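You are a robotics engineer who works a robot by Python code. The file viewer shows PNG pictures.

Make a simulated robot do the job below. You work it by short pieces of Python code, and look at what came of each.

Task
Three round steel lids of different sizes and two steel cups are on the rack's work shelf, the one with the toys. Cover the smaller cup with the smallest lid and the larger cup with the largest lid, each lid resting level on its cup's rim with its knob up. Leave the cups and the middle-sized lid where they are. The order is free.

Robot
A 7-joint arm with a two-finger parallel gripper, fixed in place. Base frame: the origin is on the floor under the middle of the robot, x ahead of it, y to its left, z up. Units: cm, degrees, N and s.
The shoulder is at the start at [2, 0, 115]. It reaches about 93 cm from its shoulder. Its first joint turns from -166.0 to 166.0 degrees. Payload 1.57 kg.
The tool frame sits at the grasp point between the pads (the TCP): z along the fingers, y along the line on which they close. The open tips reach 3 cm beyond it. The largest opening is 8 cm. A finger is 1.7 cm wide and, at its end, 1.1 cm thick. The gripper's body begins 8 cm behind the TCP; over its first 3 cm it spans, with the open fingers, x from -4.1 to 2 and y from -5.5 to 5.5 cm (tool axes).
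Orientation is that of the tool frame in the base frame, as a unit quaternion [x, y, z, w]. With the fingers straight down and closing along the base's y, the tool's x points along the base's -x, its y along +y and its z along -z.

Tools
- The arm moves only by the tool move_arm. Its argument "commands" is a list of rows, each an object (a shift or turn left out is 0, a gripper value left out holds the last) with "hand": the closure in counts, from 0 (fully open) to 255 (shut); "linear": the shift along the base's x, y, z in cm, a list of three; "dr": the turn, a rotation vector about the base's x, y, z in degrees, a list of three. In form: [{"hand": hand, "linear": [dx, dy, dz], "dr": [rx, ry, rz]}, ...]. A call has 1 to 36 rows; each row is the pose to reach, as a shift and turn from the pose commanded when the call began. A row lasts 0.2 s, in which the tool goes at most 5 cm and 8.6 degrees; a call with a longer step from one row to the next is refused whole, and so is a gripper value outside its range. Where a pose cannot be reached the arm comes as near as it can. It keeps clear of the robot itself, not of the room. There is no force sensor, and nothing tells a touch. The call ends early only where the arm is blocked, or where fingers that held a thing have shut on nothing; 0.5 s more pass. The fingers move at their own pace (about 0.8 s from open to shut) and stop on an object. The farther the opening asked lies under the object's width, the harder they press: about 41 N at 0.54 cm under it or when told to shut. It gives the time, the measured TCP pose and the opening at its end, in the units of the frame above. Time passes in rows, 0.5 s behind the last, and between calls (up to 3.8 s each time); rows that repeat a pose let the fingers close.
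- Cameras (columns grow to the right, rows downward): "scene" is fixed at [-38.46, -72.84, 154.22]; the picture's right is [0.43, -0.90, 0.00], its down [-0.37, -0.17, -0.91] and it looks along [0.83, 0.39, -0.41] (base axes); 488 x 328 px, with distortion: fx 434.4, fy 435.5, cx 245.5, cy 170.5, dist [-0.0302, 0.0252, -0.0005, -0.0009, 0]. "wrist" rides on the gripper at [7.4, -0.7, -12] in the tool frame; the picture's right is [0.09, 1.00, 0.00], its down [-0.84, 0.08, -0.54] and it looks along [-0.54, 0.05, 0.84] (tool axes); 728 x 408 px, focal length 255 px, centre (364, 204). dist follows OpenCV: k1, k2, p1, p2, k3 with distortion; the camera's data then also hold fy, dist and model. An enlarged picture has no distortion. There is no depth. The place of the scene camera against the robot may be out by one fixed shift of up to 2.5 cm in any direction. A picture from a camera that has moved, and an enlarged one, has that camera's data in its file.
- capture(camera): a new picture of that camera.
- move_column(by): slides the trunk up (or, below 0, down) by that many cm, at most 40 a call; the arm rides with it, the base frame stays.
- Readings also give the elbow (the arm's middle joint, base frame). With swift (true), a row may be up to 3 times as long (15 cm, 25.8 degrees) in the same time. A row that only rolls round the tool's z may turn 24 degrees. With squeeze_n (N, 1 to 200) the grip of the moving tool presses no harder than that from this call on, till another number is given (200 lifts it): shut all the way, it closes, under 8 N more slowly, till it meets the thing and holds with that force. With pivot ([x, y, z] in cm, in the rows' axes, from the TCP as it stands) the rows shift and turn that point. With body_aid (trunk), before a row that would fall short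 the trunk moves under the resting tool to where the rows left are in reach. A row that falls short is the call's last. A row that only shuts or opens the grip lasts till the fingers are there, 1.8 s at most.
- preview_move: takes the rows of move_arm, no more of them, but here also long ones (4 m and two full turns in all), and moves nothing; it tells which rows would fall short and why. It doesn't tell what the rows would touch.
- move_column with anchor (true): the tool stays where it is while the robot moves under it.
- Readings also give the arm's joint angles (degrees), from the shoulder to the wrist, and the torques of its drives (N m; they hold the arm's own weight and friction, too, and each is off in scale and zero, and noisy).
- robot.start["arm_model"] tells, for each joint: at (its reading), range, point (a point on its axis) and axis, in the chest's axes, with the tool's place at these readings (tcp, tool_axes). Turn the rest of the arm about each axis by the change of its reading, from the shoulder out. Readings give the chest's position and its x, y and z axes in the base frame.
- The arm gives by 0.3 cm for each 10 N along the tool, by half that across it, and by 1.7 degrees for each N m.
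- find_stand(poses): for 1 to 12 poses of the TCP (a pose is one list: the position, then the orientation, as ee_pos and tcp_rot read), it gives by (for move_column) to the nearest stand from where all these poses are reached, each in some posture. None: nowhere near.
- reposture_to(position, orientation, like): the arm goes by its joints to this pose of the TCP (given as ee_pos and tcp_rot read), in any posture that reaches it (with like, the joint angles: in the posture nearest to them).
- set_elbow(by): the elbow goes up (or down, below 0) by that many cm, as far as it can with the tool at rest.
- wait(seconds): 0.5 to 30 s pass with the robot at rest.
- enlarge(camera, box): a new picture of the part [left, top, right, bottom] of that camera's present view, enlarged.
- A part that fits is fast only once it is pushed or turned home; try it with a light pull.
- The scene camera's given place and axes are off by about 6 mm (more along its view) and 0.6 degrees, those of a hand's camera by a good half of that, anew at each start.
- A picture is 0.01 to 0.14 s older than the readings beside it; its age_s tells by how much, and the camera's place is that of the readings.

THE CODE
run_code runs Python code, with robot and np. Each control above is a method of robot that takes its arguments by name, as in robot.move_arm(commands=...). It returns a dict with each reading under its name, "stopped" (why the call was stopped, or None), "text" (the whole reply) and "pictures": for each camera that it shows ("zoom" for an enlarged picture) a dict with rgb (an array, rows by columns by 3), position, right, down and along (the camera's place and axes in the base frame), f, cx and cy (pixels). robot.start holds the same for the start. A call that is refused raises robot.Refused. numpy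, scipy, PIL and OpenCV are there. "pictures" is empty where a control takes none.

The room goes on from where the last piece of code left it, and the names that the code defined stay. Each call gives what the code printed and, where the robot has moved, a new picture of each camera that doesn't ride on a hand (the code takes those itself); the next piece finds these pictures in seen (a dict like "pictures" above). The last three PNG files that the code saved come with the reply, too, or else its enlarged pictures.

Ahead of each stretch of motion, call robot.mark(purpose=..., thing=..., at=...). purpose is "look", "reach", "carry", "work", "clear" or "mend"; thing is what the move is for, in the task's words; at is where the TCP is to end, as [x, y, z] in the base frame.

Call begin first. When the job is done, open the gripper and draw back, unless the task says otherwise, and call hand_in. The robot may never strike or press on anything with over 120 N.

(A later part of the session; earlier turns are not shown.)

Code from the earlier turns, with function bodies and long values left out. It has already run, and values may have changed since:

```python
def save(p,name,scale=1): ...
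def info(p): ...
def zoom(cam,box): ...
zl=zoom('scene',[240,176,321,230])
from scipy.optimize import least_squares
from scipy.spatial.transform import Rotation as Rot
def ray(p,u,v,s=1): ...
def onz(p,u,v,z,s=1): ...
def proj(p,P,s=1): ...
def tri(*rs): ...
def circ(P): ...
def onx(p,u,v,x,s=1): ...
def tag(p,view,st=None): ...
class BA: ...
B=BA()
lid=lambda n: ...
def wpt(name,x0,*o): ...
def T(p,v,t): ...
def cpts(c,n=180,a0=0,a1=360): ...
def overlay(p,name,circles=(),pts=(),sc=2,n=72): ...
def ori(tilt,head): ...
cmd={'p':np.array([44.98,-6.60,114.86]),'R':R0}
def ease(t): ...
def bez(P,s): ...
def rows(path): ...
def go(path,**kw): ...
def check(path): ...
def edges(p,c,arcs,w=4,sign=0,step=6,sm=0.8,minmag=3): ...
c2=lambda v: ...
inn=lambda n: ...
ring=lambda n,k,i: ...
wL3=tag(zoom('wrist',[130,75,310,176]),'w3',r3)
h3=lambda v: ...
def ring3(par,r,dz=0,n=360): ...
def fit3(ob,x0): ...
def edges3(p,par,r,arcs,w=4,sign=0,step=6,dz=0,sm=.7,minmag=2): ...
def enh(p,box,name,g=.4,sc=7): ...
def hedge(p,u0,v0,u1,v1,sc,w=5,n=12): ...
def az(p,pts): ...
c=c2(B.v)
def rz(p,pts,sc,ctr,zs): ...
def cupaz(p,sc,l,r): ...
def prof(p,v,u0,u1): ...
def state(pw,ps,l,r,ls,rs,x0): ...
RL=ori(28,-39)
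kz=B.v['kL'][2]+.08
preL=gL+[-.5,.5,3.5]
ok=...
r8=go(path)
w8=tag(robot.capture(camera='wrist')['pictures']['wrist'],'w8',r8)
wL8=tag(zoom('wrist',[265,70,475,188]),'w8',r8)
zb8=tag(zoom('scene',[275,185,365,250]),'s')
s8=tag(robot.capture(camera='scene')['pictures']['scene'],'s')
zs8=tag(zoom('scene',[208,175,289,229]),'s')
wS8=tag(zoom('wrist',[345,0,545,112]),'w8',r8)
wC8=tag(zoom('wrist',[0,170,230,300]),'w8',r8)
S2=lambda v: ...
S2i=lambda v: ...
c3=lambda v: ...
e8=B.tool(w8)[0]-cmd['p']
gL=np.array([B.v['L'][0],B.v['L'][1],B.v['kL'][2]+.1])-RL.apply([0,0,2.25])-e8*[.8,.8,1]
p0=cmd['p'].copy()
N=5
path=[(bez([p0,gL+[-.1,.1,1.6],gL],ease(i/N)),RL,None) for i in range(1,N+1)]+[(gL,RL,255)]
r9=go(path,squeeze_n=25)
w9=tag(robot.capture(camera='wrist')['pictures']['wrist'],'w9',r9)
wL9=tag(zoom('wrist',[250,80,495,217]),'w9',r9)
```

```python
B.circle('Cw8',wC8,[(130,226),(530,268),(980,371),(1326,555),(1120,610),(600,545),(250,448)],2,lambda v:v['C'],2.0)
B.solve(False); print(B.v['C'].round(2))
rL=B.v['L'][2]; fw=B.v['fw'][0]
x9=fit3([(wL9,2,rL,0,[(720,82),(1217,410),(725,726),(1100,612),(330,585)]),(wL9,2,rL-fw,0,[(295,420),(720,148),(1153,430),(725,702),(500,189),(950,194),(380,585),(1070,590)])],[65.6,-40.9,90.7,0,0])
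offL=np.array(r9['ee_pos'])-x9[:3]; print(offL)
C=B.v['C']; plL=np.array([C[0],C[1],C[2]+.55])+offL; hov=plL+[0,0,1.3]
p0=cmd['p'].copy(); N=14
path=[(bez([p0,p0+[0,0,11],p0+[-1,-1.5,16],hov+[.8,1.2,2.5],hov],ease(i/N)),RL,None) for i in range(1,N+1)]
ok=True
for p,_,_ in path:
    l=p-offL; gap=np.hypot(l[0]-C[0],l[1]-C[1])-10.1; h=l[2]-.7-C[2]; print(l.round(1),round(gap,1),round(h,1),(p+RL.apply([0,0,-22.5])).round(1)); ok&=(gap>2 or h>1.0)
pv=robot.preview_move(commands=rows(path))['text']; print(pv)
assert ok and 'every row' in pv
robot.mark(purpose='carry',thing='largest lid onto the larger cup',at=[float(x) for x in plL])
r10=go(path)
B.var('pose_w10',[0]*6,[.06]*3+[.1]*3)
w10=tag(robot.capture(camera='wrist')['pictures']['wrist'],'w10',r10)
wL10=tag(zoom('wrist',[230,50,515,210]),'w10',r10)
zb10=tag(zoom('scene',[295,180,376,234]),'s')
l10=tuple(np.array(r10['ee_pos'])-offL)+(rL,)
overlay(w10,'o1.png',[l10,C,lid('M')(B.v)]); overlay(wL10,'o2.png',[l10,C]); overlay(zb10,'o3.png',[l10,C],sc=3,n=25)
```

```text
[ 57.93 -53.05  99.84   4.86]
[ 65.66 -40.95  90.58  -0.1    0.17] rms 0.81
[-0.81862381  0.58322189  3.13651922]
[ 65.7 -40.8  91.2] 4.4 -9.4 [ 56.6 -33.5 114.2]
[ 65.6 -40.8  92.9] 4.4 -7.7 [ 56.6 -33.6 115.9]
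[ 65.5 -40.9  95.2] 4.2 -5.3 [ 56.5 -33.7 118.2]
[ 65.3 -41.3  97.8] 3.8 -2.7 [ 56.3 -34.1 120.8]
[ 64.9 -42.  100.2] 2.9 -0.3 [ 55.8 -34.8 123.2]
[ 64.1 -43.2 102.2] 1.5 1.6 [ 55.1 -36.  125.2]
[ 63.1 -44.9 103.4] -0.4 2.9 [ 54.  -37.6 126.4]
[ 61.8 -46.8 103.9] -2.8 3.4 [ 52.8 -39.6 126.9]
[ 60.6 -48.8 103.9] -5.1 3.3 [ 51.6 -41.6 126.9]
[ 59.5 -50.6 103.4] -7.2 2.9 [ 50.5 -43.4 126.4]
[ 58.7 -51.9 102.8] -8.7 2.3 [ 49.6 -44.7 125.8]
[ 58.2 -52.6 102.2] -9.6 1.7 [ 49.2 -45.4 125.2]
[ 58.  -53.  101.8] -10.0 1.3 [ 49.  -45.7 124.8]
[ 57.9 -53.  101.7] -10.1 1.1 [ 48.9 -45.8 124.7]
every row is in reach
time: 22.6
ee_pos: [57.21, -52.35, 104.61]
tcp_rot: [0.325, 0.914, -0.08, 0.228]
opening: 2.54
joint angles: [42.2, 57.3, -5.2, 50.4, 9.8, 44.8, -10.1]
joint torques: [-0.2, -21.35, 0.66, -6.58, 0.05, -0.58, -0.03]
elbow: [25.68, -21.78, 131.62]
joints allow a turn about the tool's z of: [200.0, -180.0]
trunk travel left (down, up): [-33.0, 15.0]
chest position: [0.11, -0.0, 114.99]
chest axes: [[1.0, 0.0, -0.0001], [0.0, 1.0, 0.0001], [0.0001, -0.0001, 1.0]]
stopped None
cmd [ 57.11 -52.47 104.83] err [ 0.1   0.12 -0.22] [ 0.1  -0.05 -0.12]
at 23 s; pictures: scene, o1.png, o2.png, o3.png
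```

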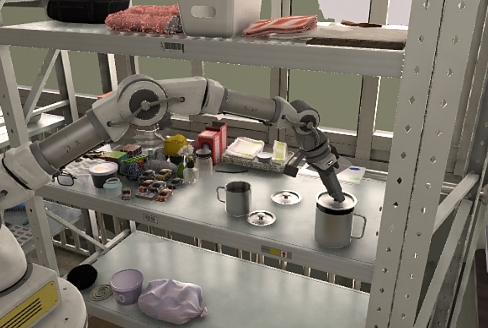

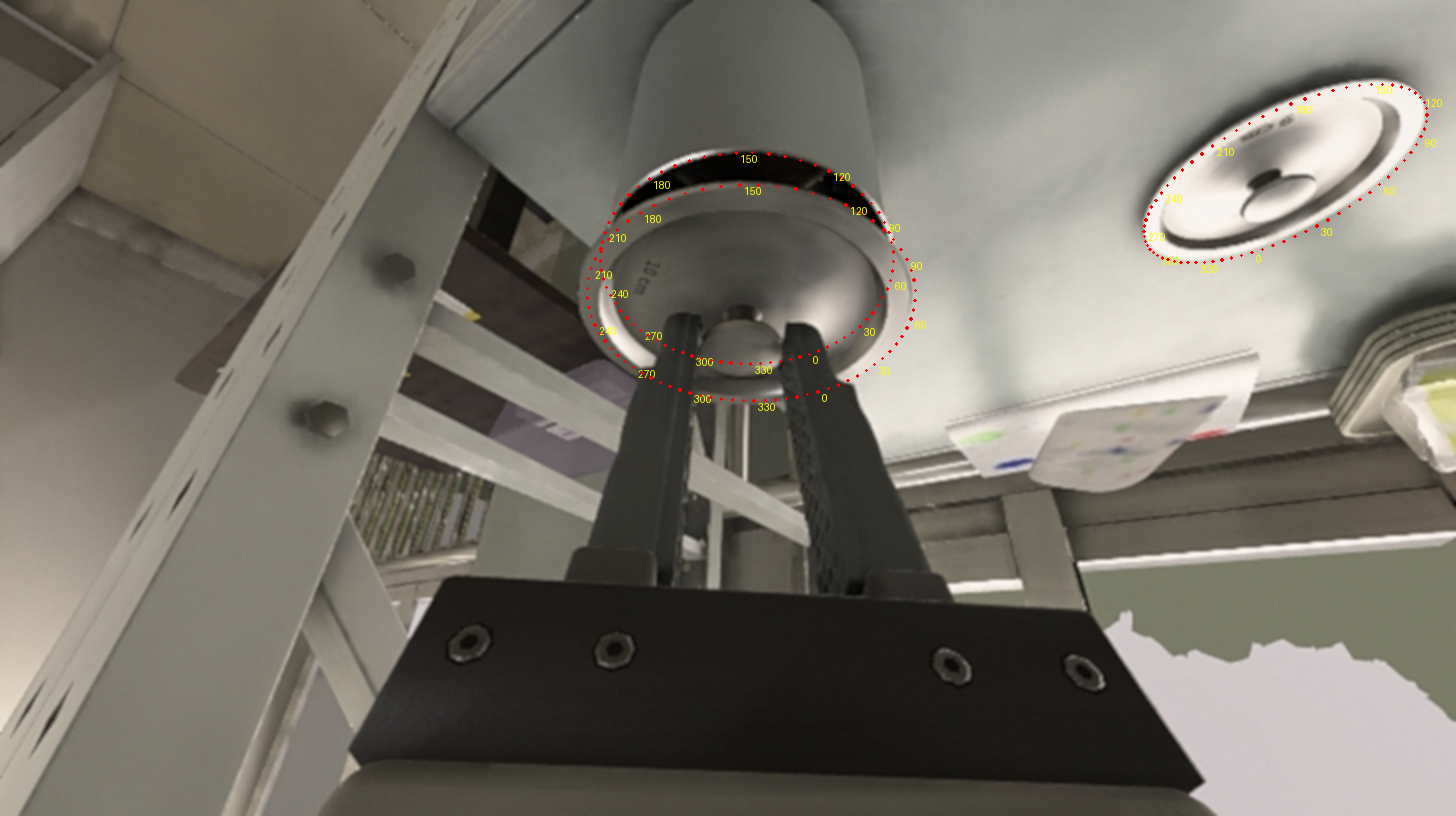

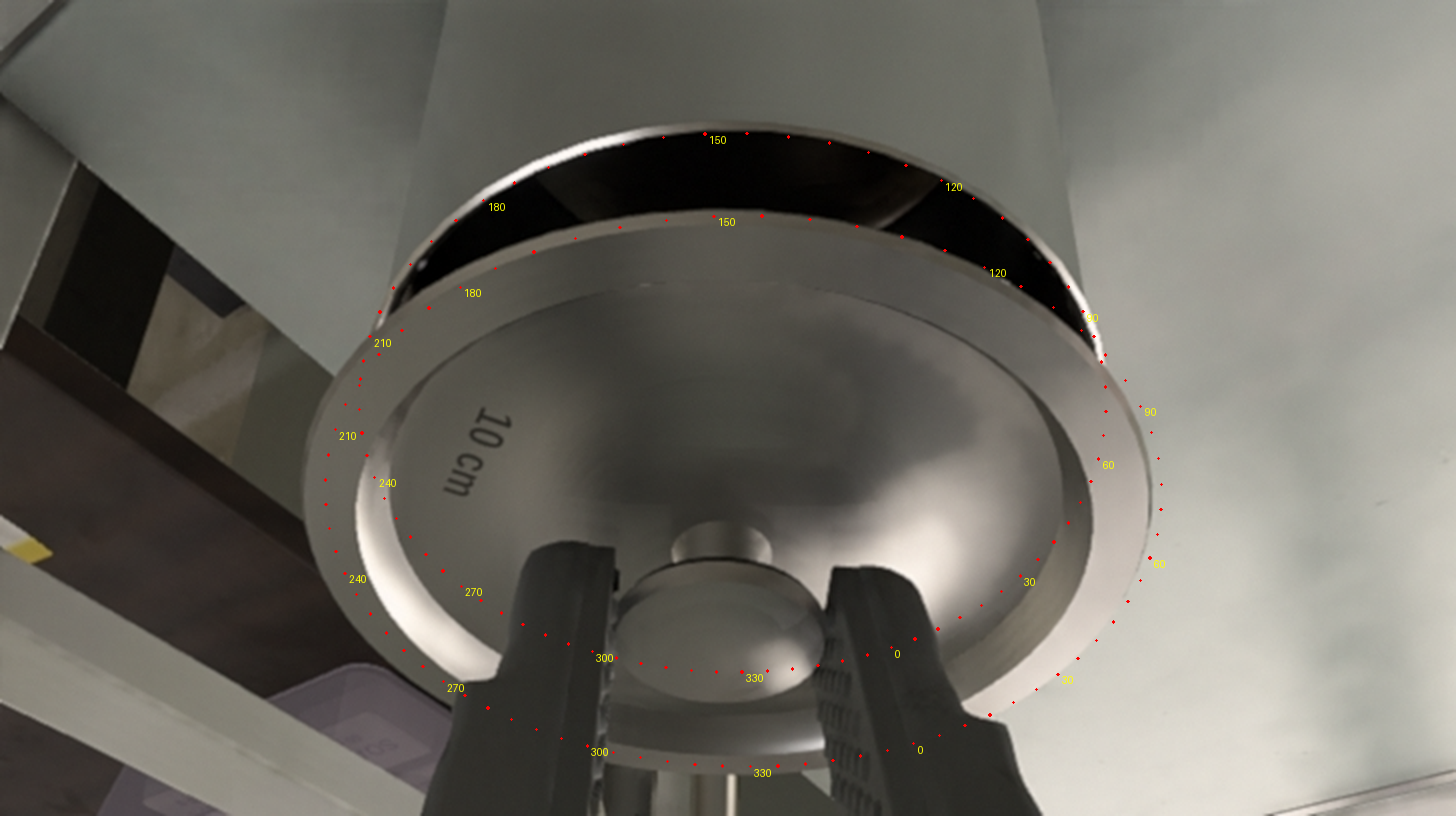

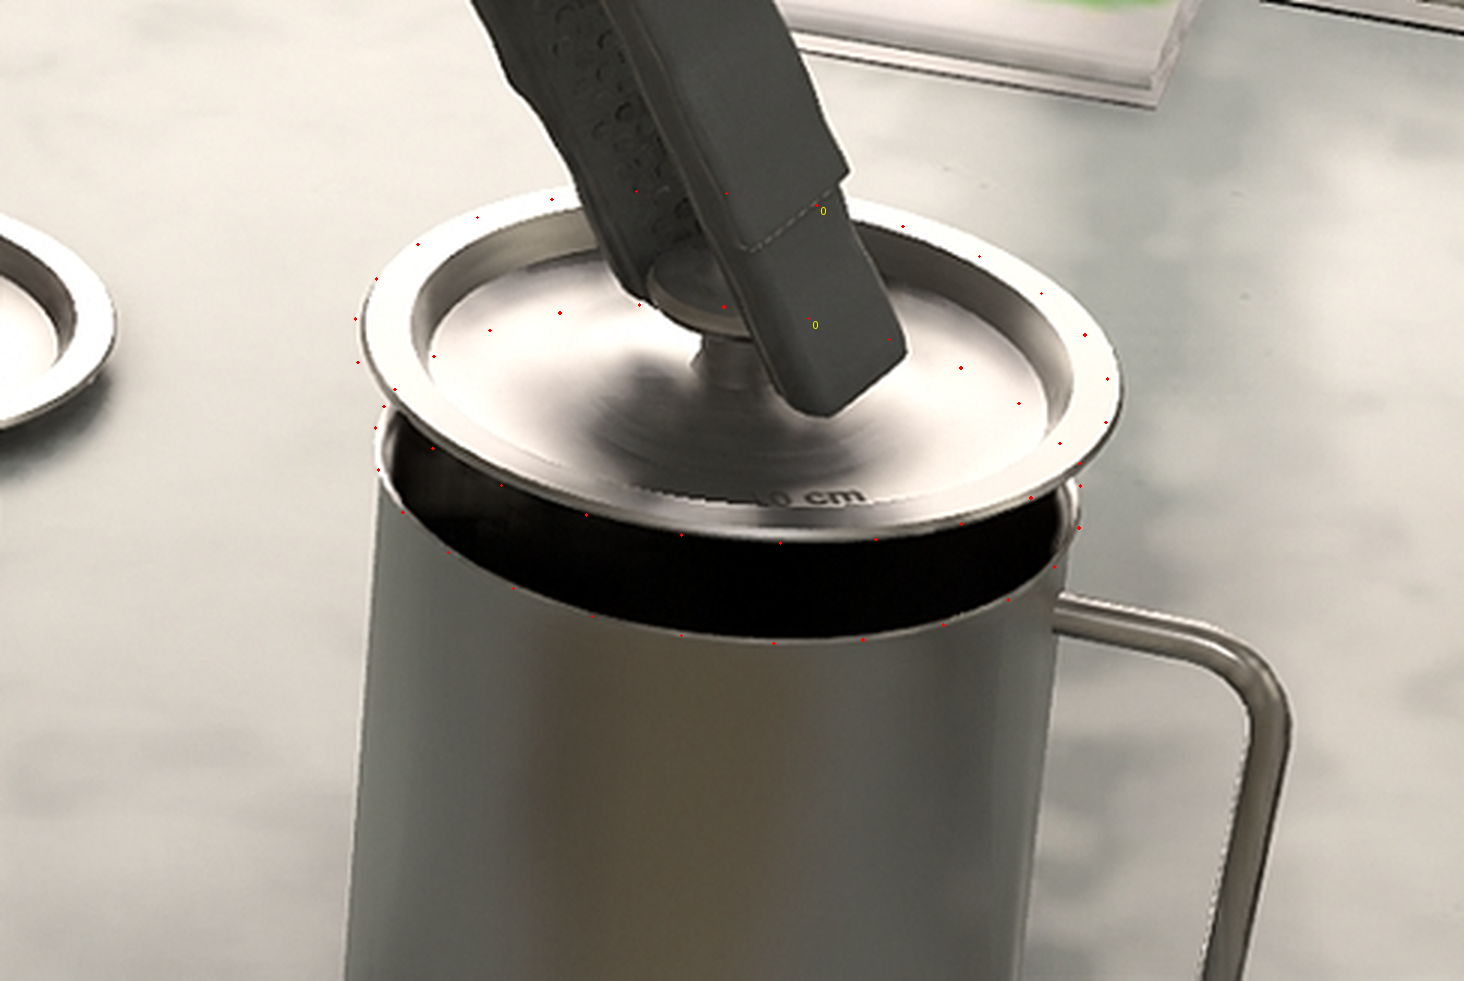

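```python
wM10=tag(zoom('wrist',[550,30,728,140]),'w10',r10)
B.circle('Mw10',wM10,edges(wM10,lid('M')(B.v),[(-80,100)],w=7,sign=-1,step=12),1,lid('M'),1.5)
B.circle('Cw10',wL10,[(374,325),(500,181),(720,121),(950,176),(1098,325)],2,lambda v:v['C'],1.5)
B.solve(False); print(B.v['pose_w10'].round(2),B.v['C'].round(2)); C=B.v['C']; rL=B.v['L'][2]
x=np.array([C[0],C[1]-.1,C[2]+1.75,0,0])
for it in range(2):
    e1=edges3(zb10,x,rL,[(45,345)],w=3,sign=-1,step=10)
    x=fit3([(zb10,1,rL,0,e1),(wL10,2,rL,0,[(720,222),(1148,495),(725,774),(305,490)]),(wL10,2,rL-fw,0,[(356,512),(720,281),(1093,522),(780,751),(900,311),(440,647)])],x)
x10=x
mw,hw=cupaz(wL10,2,(445,10,395,260),(1037,10,1079,255)); ms,hs=cupaz(zb10,3,(377,530,346,960),(1053,650,1021,960))
ow=B.cam(wL10)['position']; os_=B.cam(zb10)['position']
def axis(mw,ms): return tri(*[(np.r_[o[:2],0],np.array([np.cos(np.radians(m)),np.sin(np.radians(m)),0])) for o,m in ((ow,mw),(os_,ms))])[0]
Pc=axis(mw,ms); print('cup axis',Pc,np.linalg.norm(Pc[:2]-ow[:2])*np.sin(np.radians(hw)),np.linalg.norm(Pc[:2]-os_[:2])*np.sin(np.radians(hs)))
print(prof(zb10,108,115,126),115,prof(zb10,129,369,380),369,prof(wL10,243,146,157),146,prof(wL10,247,570,581),570)
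Pl=axis(az(wL10,[(151,243),(575.8,247)]).mean(),az(zb10,[(119.6,108),(374.4,129)]).mean()); print('lid axis',Pl,'off',Pl-Pc,'fit off',(x10[:3]-C[:3]).round(2))
```

```text
[ 0.01 -0.02  0.08  0.07 -0.07 -0.02] [ 57.92 -53.01  99.82   4.86]
[ 57.86 -53.08 101.74   1.31  -0.88] rms 1.02
[ 57.88 -53.09 101.72   0.92  -0.58] rms 1.09
cup axis [ 57.9  -53.01   0.  ] 4.753615696255114 4.738584720977482
[228 228 228 227 242 147 144 254 254 253 253] 115 [248 249 250 255 124 121 179 169 169 168 169] 369 [61 62 61 62 70 77 91 97 98 97 97] 146 [179 180 184 176 140 129 168 183 183 182 182] 570
lid axis [ 57.87 -53.05   0.  ] off [-0.03 -0.04  0.  ] fit off [-0.04 -0.08  1.9 ]
at 23 s; pictures: 118_zoom.png
```

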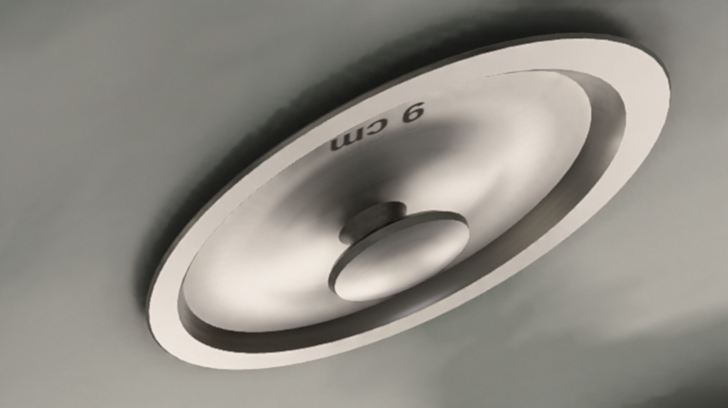

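```python
p0=cmd['p'].copy(); d=np.array([.02,.07,0]); plL=p0+d+[0,0,-2.2]
robot.mark(purpose='carry',thing='largest lid onto the larger cup',at=[float(x) for x in plL])
r11=go([(p0+d*a+[0,0,-z],RL,None) for a,z in [(.6,.3),(1,.85),(1,1.35),(1,1.8),(1,2.2)]])
B.var('pose_w11',[0]*6,[.06]*3+[.1]*3)
wL11=tag(zoom('wrist',[230,50,515,210]),'w11',r11)
zb11=tag(zoom('scene',[295,180,376,234]),'s')
seatL=(C[0],C[1],C[2]+.17,rL)
overlay(wL11,'o2.png',[seatL]); overlay(zb11,'o3.png',[seatL],sc=3,n=25)
```

```text
time: 23.9
ee_pos: [57.2, -52.37, 103.36]
tcp_rot: [0.323, 0.914, -0.082, 0.232]
opening: 2.54
joint angles: [42.1, 57.8, -5.1, 52.1, 9.8, 42.0, -10.4]
joint torques: [1.62, -13.52, 0.0, -2.17, -0.14, 0.5, -0.08]
elbow: [25.74, -21.85, 131.46]
joints allow a turn about the tool's z of: [200.0, -180.0]
trunk travel left (down, up): [-33.0, 15.0]
chest position: [-0.07, -0.02, 115.01]
chest axes: [[1.0, 0.0, 0.0006], [0.0, 1.0, -0.0007], [-0.0006, 0.0007, 1.0]]
stopped None
cmd [ 57.13 -52.4  102.63] err [0.07 0.03 0.73] [-0.31 -0.38  0.07]
at 24 s; pictures: scene, o2.png, o3.png
```

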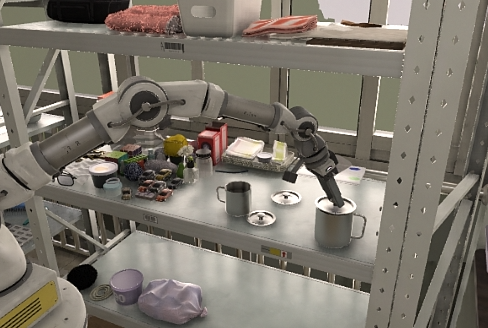

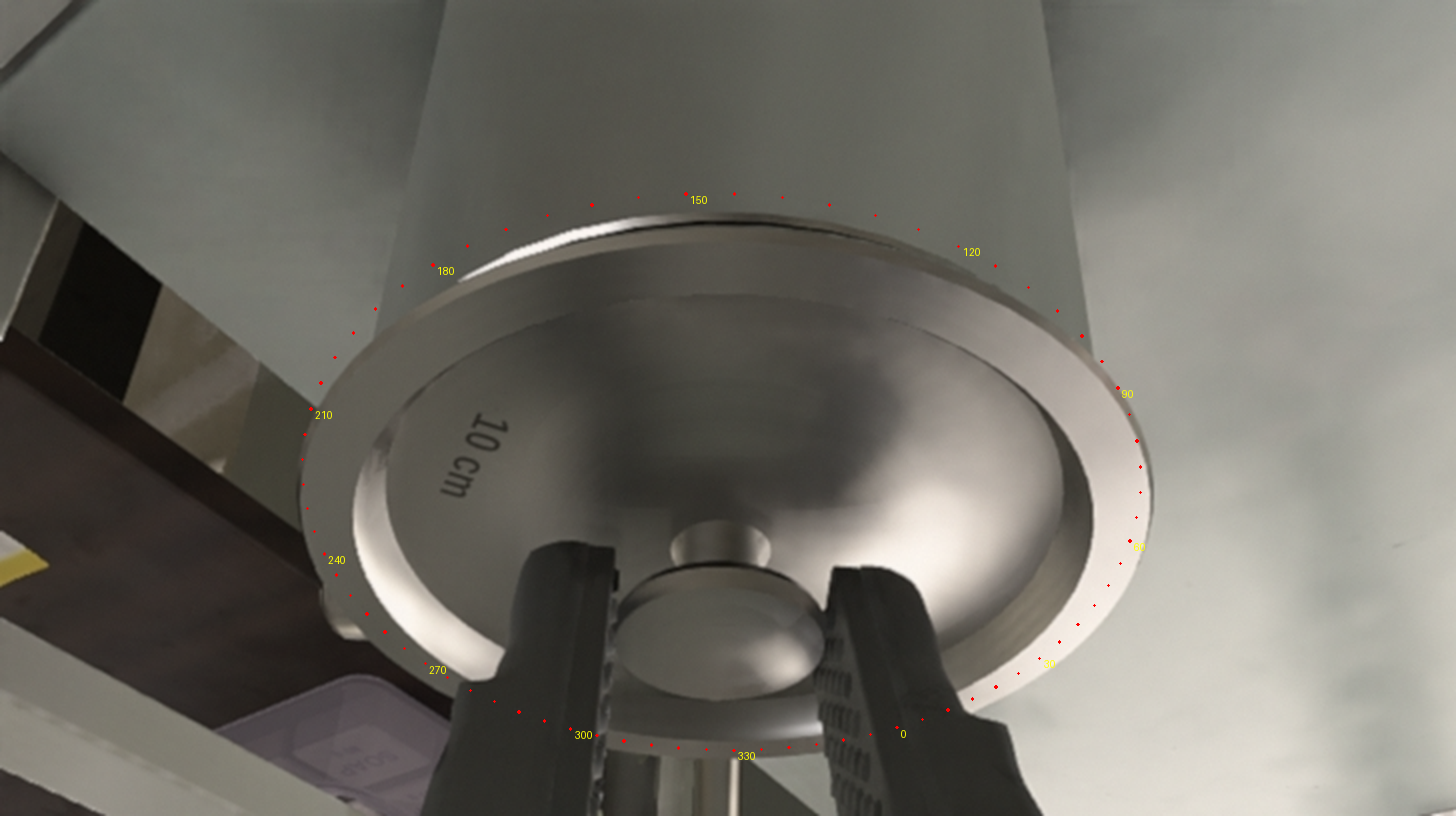

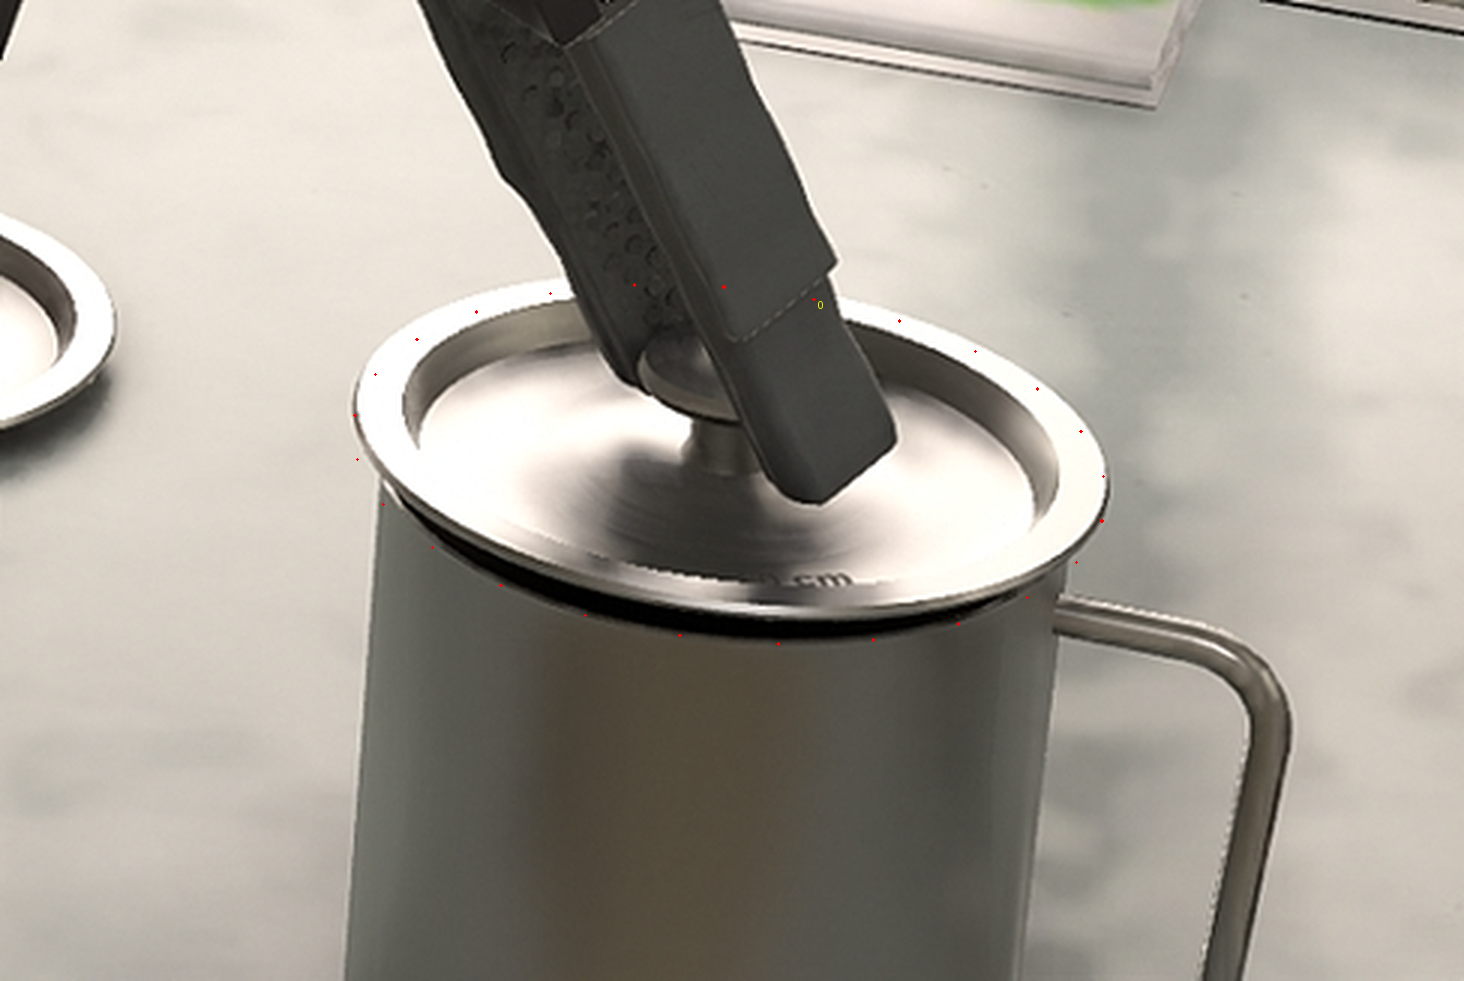

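```python
x=np.array([C[0],C[1],C[2]+.55,1,1.5])
for it in range(3):
    e1=edges3(zb11,x,rL,[(45,120),(280,345)],w=3,sign=-1,step=8); e2=edges3(zb11,x,rL-fw,[(50,100),(290,340)],w=3,sign=1,step=8)
    x=fit3([(zb11,1,rL,0,e1),(zb11,1,rL-fw,0,e2),(zb11,3,rL,0,[(800,609)]),(wL11,2,rL,0,[(720,237),(1150,500),(725,759),(302,495)]),(wL11,2,rL-fw,0,[(353,515),(720,294),(1094,525),(780,737),(900,322),(440,645)])],x)
x11=x; print('off',(x11[:3]-C[:3]).round(2))
x=np.array([C[0],C[1],C[2]+1.9,0,0])
for it in range(2):
    e1=edges3(zb10,x,rL,[(45,120),(280,345)],w=3,sign=-1,step=8); e2=edges3(zb10,x,rL-fw,[(50,100),(290,340)],w=3,sign=1,step=8)
    x=fit3([(zb10,1,rL,0,e1),(zb10,1,rL-fw,0,e2),(zb10,3,rL,0,[(810,531)]),(wL10,2,rL,0,[(720,222),(1148,495),(725,774),(305,490)]),(wL10,2,rL-fw,0,[(356,512),(720,281),(1093,522),(780,751),(900,311),(440,647)])],x)
mw,hw=cupaz(wL11,2,(443,10,382,300),(1043,10,1088,320)); ms,hs=cupaz(zb11,3,(377,530,346,960),(1053,650,1021,960)); ow=B.cam(wL11)['position']
Pc=axis(mw,ms); Pl=axis(az(wL11,[(149.3,246),(576.6,249)]).mean(),az(zb11,[(116.8,137),(370,160)]).mean()); print(Pc,Pl,Pl-Pc)
overlay(zb11,'o3.png',[],[proj(B.cam(zb11),ring3(x11,rL,0,40))],sc=3)
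```

```text
[ 58.01 -52.99 100.3    0.81   2.44] rms 0.75
[ 58.01 -52.99 100.3    0.82   2.43] rms 0.75
[ 58.01 -52.99 100.3    0.82   2.43] rms 0.75
off [0.09 0.02 0.48]
[ 57.88 -53.07 101.75   0.38  -0.09] rms 0.91
[ 57.88 -53.07 101.75   0.36  -0.08] rms 0.91
[ 58.04 -52.98   0.  ] [ 58.04 -52.98   0.  ] [0. 0. 0.]
at 24 s; pictures: o3.png
```

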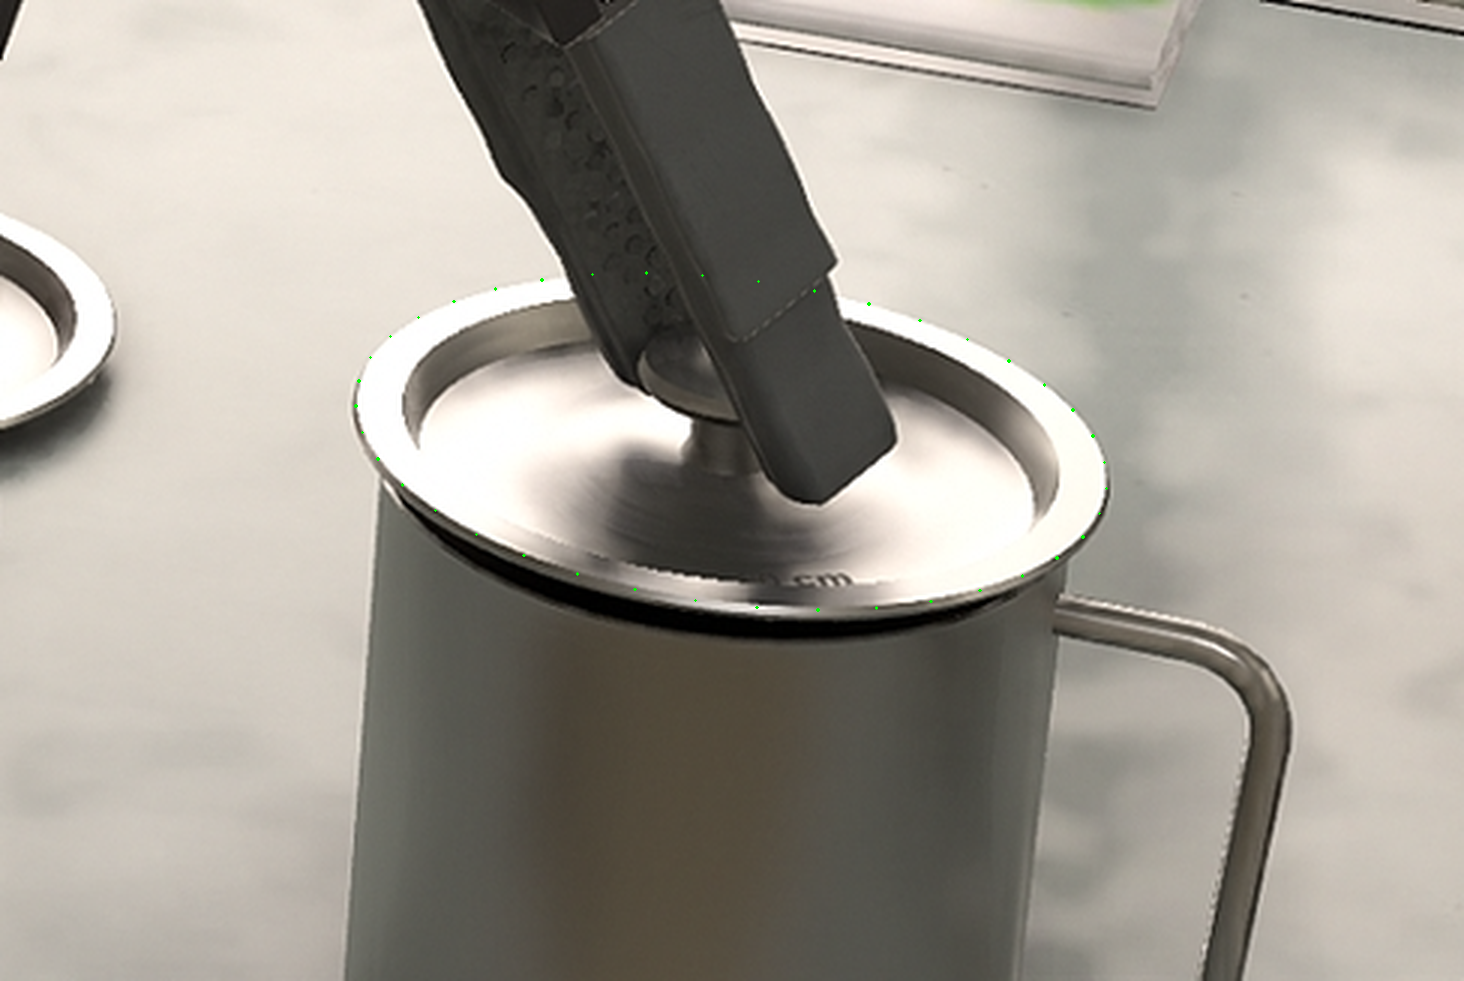

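```python
p0=cmd['p'].copy(); oL=B.tool(wL10)[0]-x[:3]; print(oL)
def stp(a,z):
    dR=Rot.from_rotvec(np.radians([-.75,-2.6,0])*a)
    return (p0-oL+np.array([.165,-.07,0])*a+[0,0,z]+dR.apply(oL),dR*RL,None)
path=[stp(a,z) for a,z in [(0,.7),(.3,1.1),(.95,1.15),(1,.95),(1,.6),(1,.35)]]
robot.mark(purpose='mend',thing='largest lid onto the larger cup',at=[float(v) for v in path[-1][0]])
r12=go(path)
B.var('pose_w12',[0]*6,[.06]*3+[.1]*3)
wL12=tag(zoom('wrist',[230,50,515,210]),'w12',r12)
zb12=tag(zoom('scene',[295,180,376,234]),'s')
def sfit(p,x0,r,arcs=((45,120),(280,345)),arcs2=((50,100),(290,340)),near=((150,250),)):
    x=np.array(x0,float)
    for it in range(3):
        w=6-1.5*it
        e1=edges3(p,x,r,list(arcs),w=w,sign=-1,step=5); e2=edges3(p,x,r-fw,list(arcs2),w=w,sign=1,step=5); e3=edges3(p,x,r+.03,list(near),w=w,sign=-1,step=5,dz=-.13)
        ob=[(p,1,r,0,e1),(p,1,r-fw,0,e2),(p,1,r+.03,-.13,e3)]
        def f(y):
            out=[]
            for _,sc,rr,dz,pts in ob:
                U=proj(B.cam(p),ring3(y,rr,dz,720))
                for u in pts:
                    i=np.linalg.norm(U-u,axis=1).argmin(); t=U[(i+1)%720]-U[i-1]; t/=np.linalg.norm(t); d=u-U[i]; out.append(t[0]*d[1]-t[1]*d[0])
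            v=np.array(x0[:2])-B.cam(p)['position'][:2]; v/=np.linalg.norm(v)
            return np.r_[out,100*(y[:2]-x0[:2])@v]
        rr=least_squares(f,x,loss='soft_l1',f_scale=.5); x=rr.x
    print('scene fit',x.round(2),'rms',np.sqrt(np.mean(rr.fun**2)).round(2)); return x
sfit(zl,[*B.v['L'][:2],B.v['zl'][0],0,0],rL); sfit(zb11,[C[0],C[1],C[2]+.5,.8,2.4],rL); x12=sfit(zb12,[C[0],C[1],C[2]+.5,0,0],rL)
overlay(wL12,'o2.png',[seatL]); overlay(zb12,'o3.png',[seatL],[proj(B.cam(zb12),ring3(x12,rL,0,40))],sc=3,n=25)
```

```text
[-0.65630409  0.70452037  2.94615942]
time: 25.3
ee_pos: [57.27, -52.34, 103.46]
tcp_rot: [0.323, 0.908, -0.081, 0.254]
opening: 2.54
joint angles: [43.0, 56.4, -3.7, 55.3, 10.9, 38.0, -11.9]
joint torques: [1.43, -14.9, 0.34, -4.44, -0.14, 0.08, -0.1]
elbow: [25.26, -21.92, 132.27]
joints allow a turn about the tool's z of: [200.0, -190.0]
trunk travel left (down, up): [-33.0, 15.0]
chest position: [-0.06, -0.04, 115.0]
chest axes: [[1.0, 0.0, 0.0004], [0.0, 1.0, -0.0005], [-0.0004, 0.0005, 1.0]]
stopped None
cmd [ 57.16 -52.43 102.93] err [0.11 0.09 0.53] [-0.33 -0.28  0.08]
scene fit [ 65.72 -40.72  90.76  -0.28   1.2 ] rms 0.73
scene fit [ 57.93 -53.02 100.36   0.82   2.79] rms 0.8
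scene fit [ 57.95 -53.16 100.51  -0.01  -0.03] rms 0.65
at 25 s; pictures: scene, o2.png, o3.png
```

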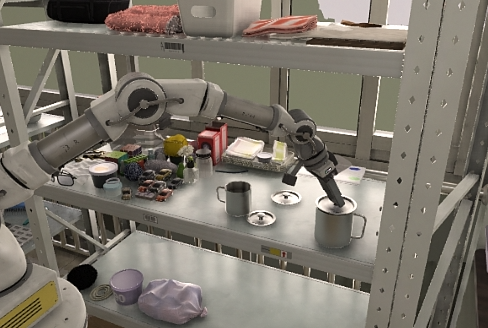

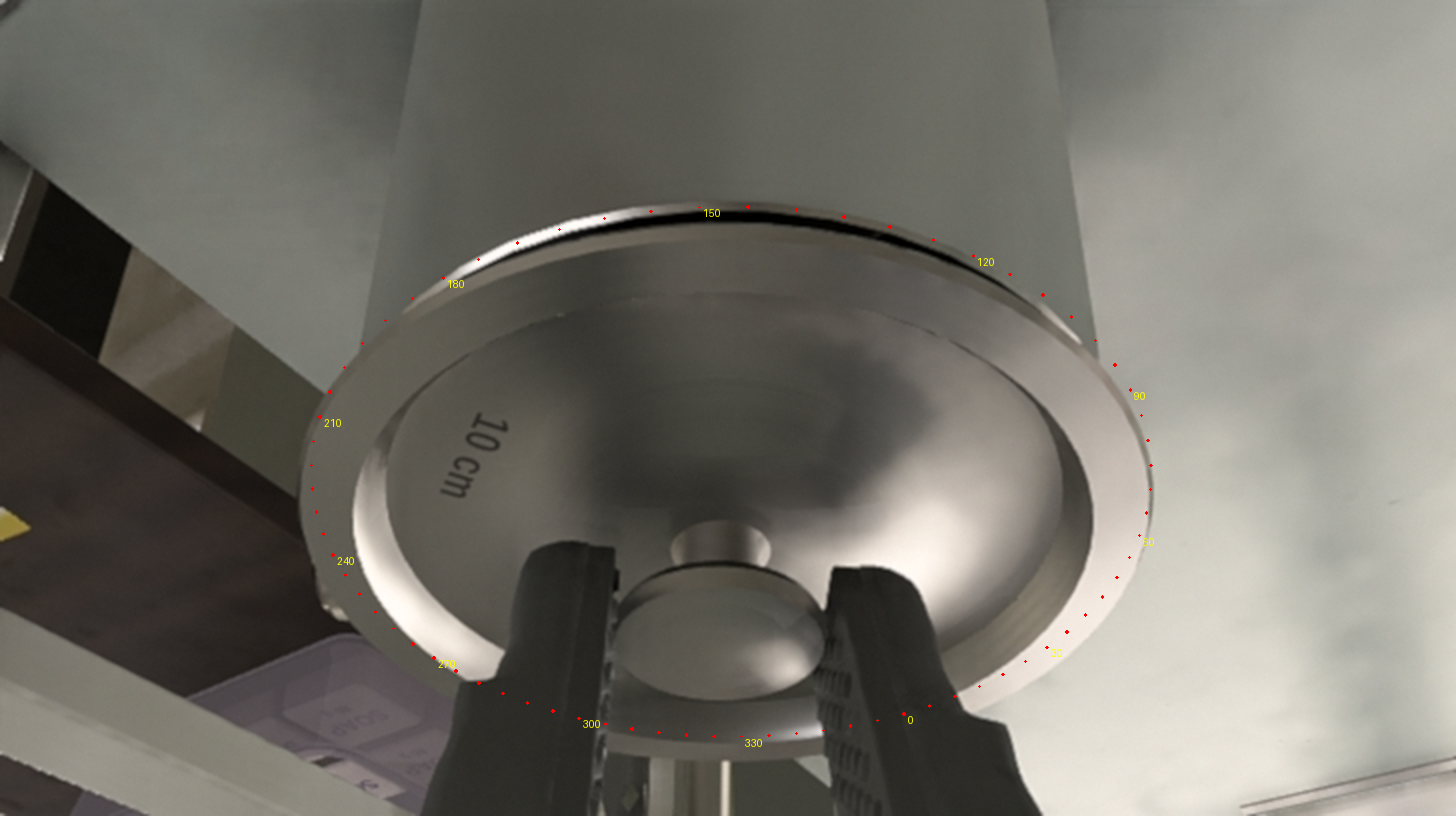

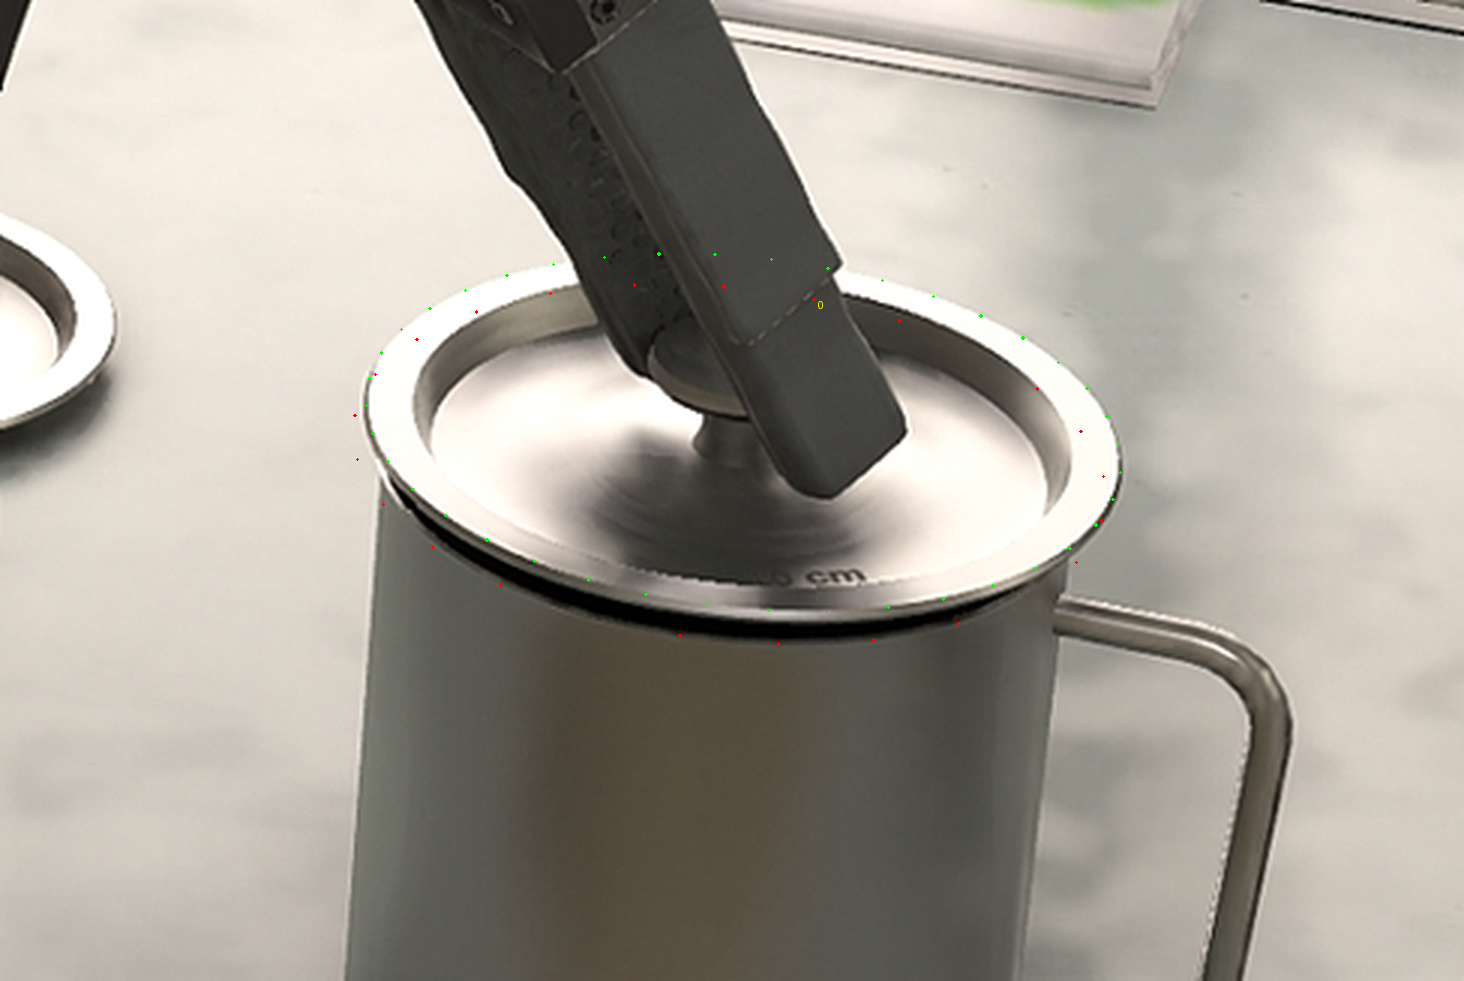

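```python
p1=cmd['p']+[0,0,.52]; R1=cmd['R']
robot.mark(purpose='clear',thing='largest lid',at=[float(v) for v in p1])
r13=go([(p1,R1,None),(p1,R1,108)])
B.var('pose_w13',[0]*6,[.06]*3+[.1]*3)
wL13=tag(zoom('wrist',[230,50,515,210]),'w13',r13)
zb13=tag(zoom('scene',[295,180,376,234]),'s')
x13=sfit(zb13,[C[0],C[1],C[2]+.6,0,0],rL)
zs13=tag(zoom('scene',[208,175,289,229]),'s'); overlay(zs13,'o1.png',[c3(B.v),S2(B.v)],sc=3,n=25)
overlay(wL13,'o2.png',[]); overlay(zb13,'o3.png',[],[proj(B.cam(zb13),ring3(x13,rL,0,40))],sc=3,n=25)
```

```text
time: 26.0
ee_pos: [57.08, -52.51, 103.53]
tcp_rot: [0.324, 0.908, -0.079, 0.251]
opening: 4.62
joint angles: [43.2, 56.5, -3.6, 54.9, 11.0, 38.8, -11.9]
joint torques: [-0.14, -20.34, 0.58, -7.01, 0.08, -0.46, -0.03]
elbow: [25.09, -21.86, 132.26]
joints allow a turn about the tool's z of: [200.0, -190.0]
trunk travel left (down, up): [-33.0, 15.0]
chest position: [0.04, 0.04, 114.82]
chest axes: [[1.0, 0.0, 0.0], [0.0, 1.0, 0.0], [0.0, 0.0, 1.0]]
stopped None
cmd [ 57.16 -52.43 103.45] err [-0.08 -0.08  0.08] [ 0.02 -0.05  0.  ]
scene fit [ 57.95 -53.14 100.48  -2.66  -2.1 ] rms 0.89
at 26 s; pictures: scene, o1.png, o2.png, o3.png
```

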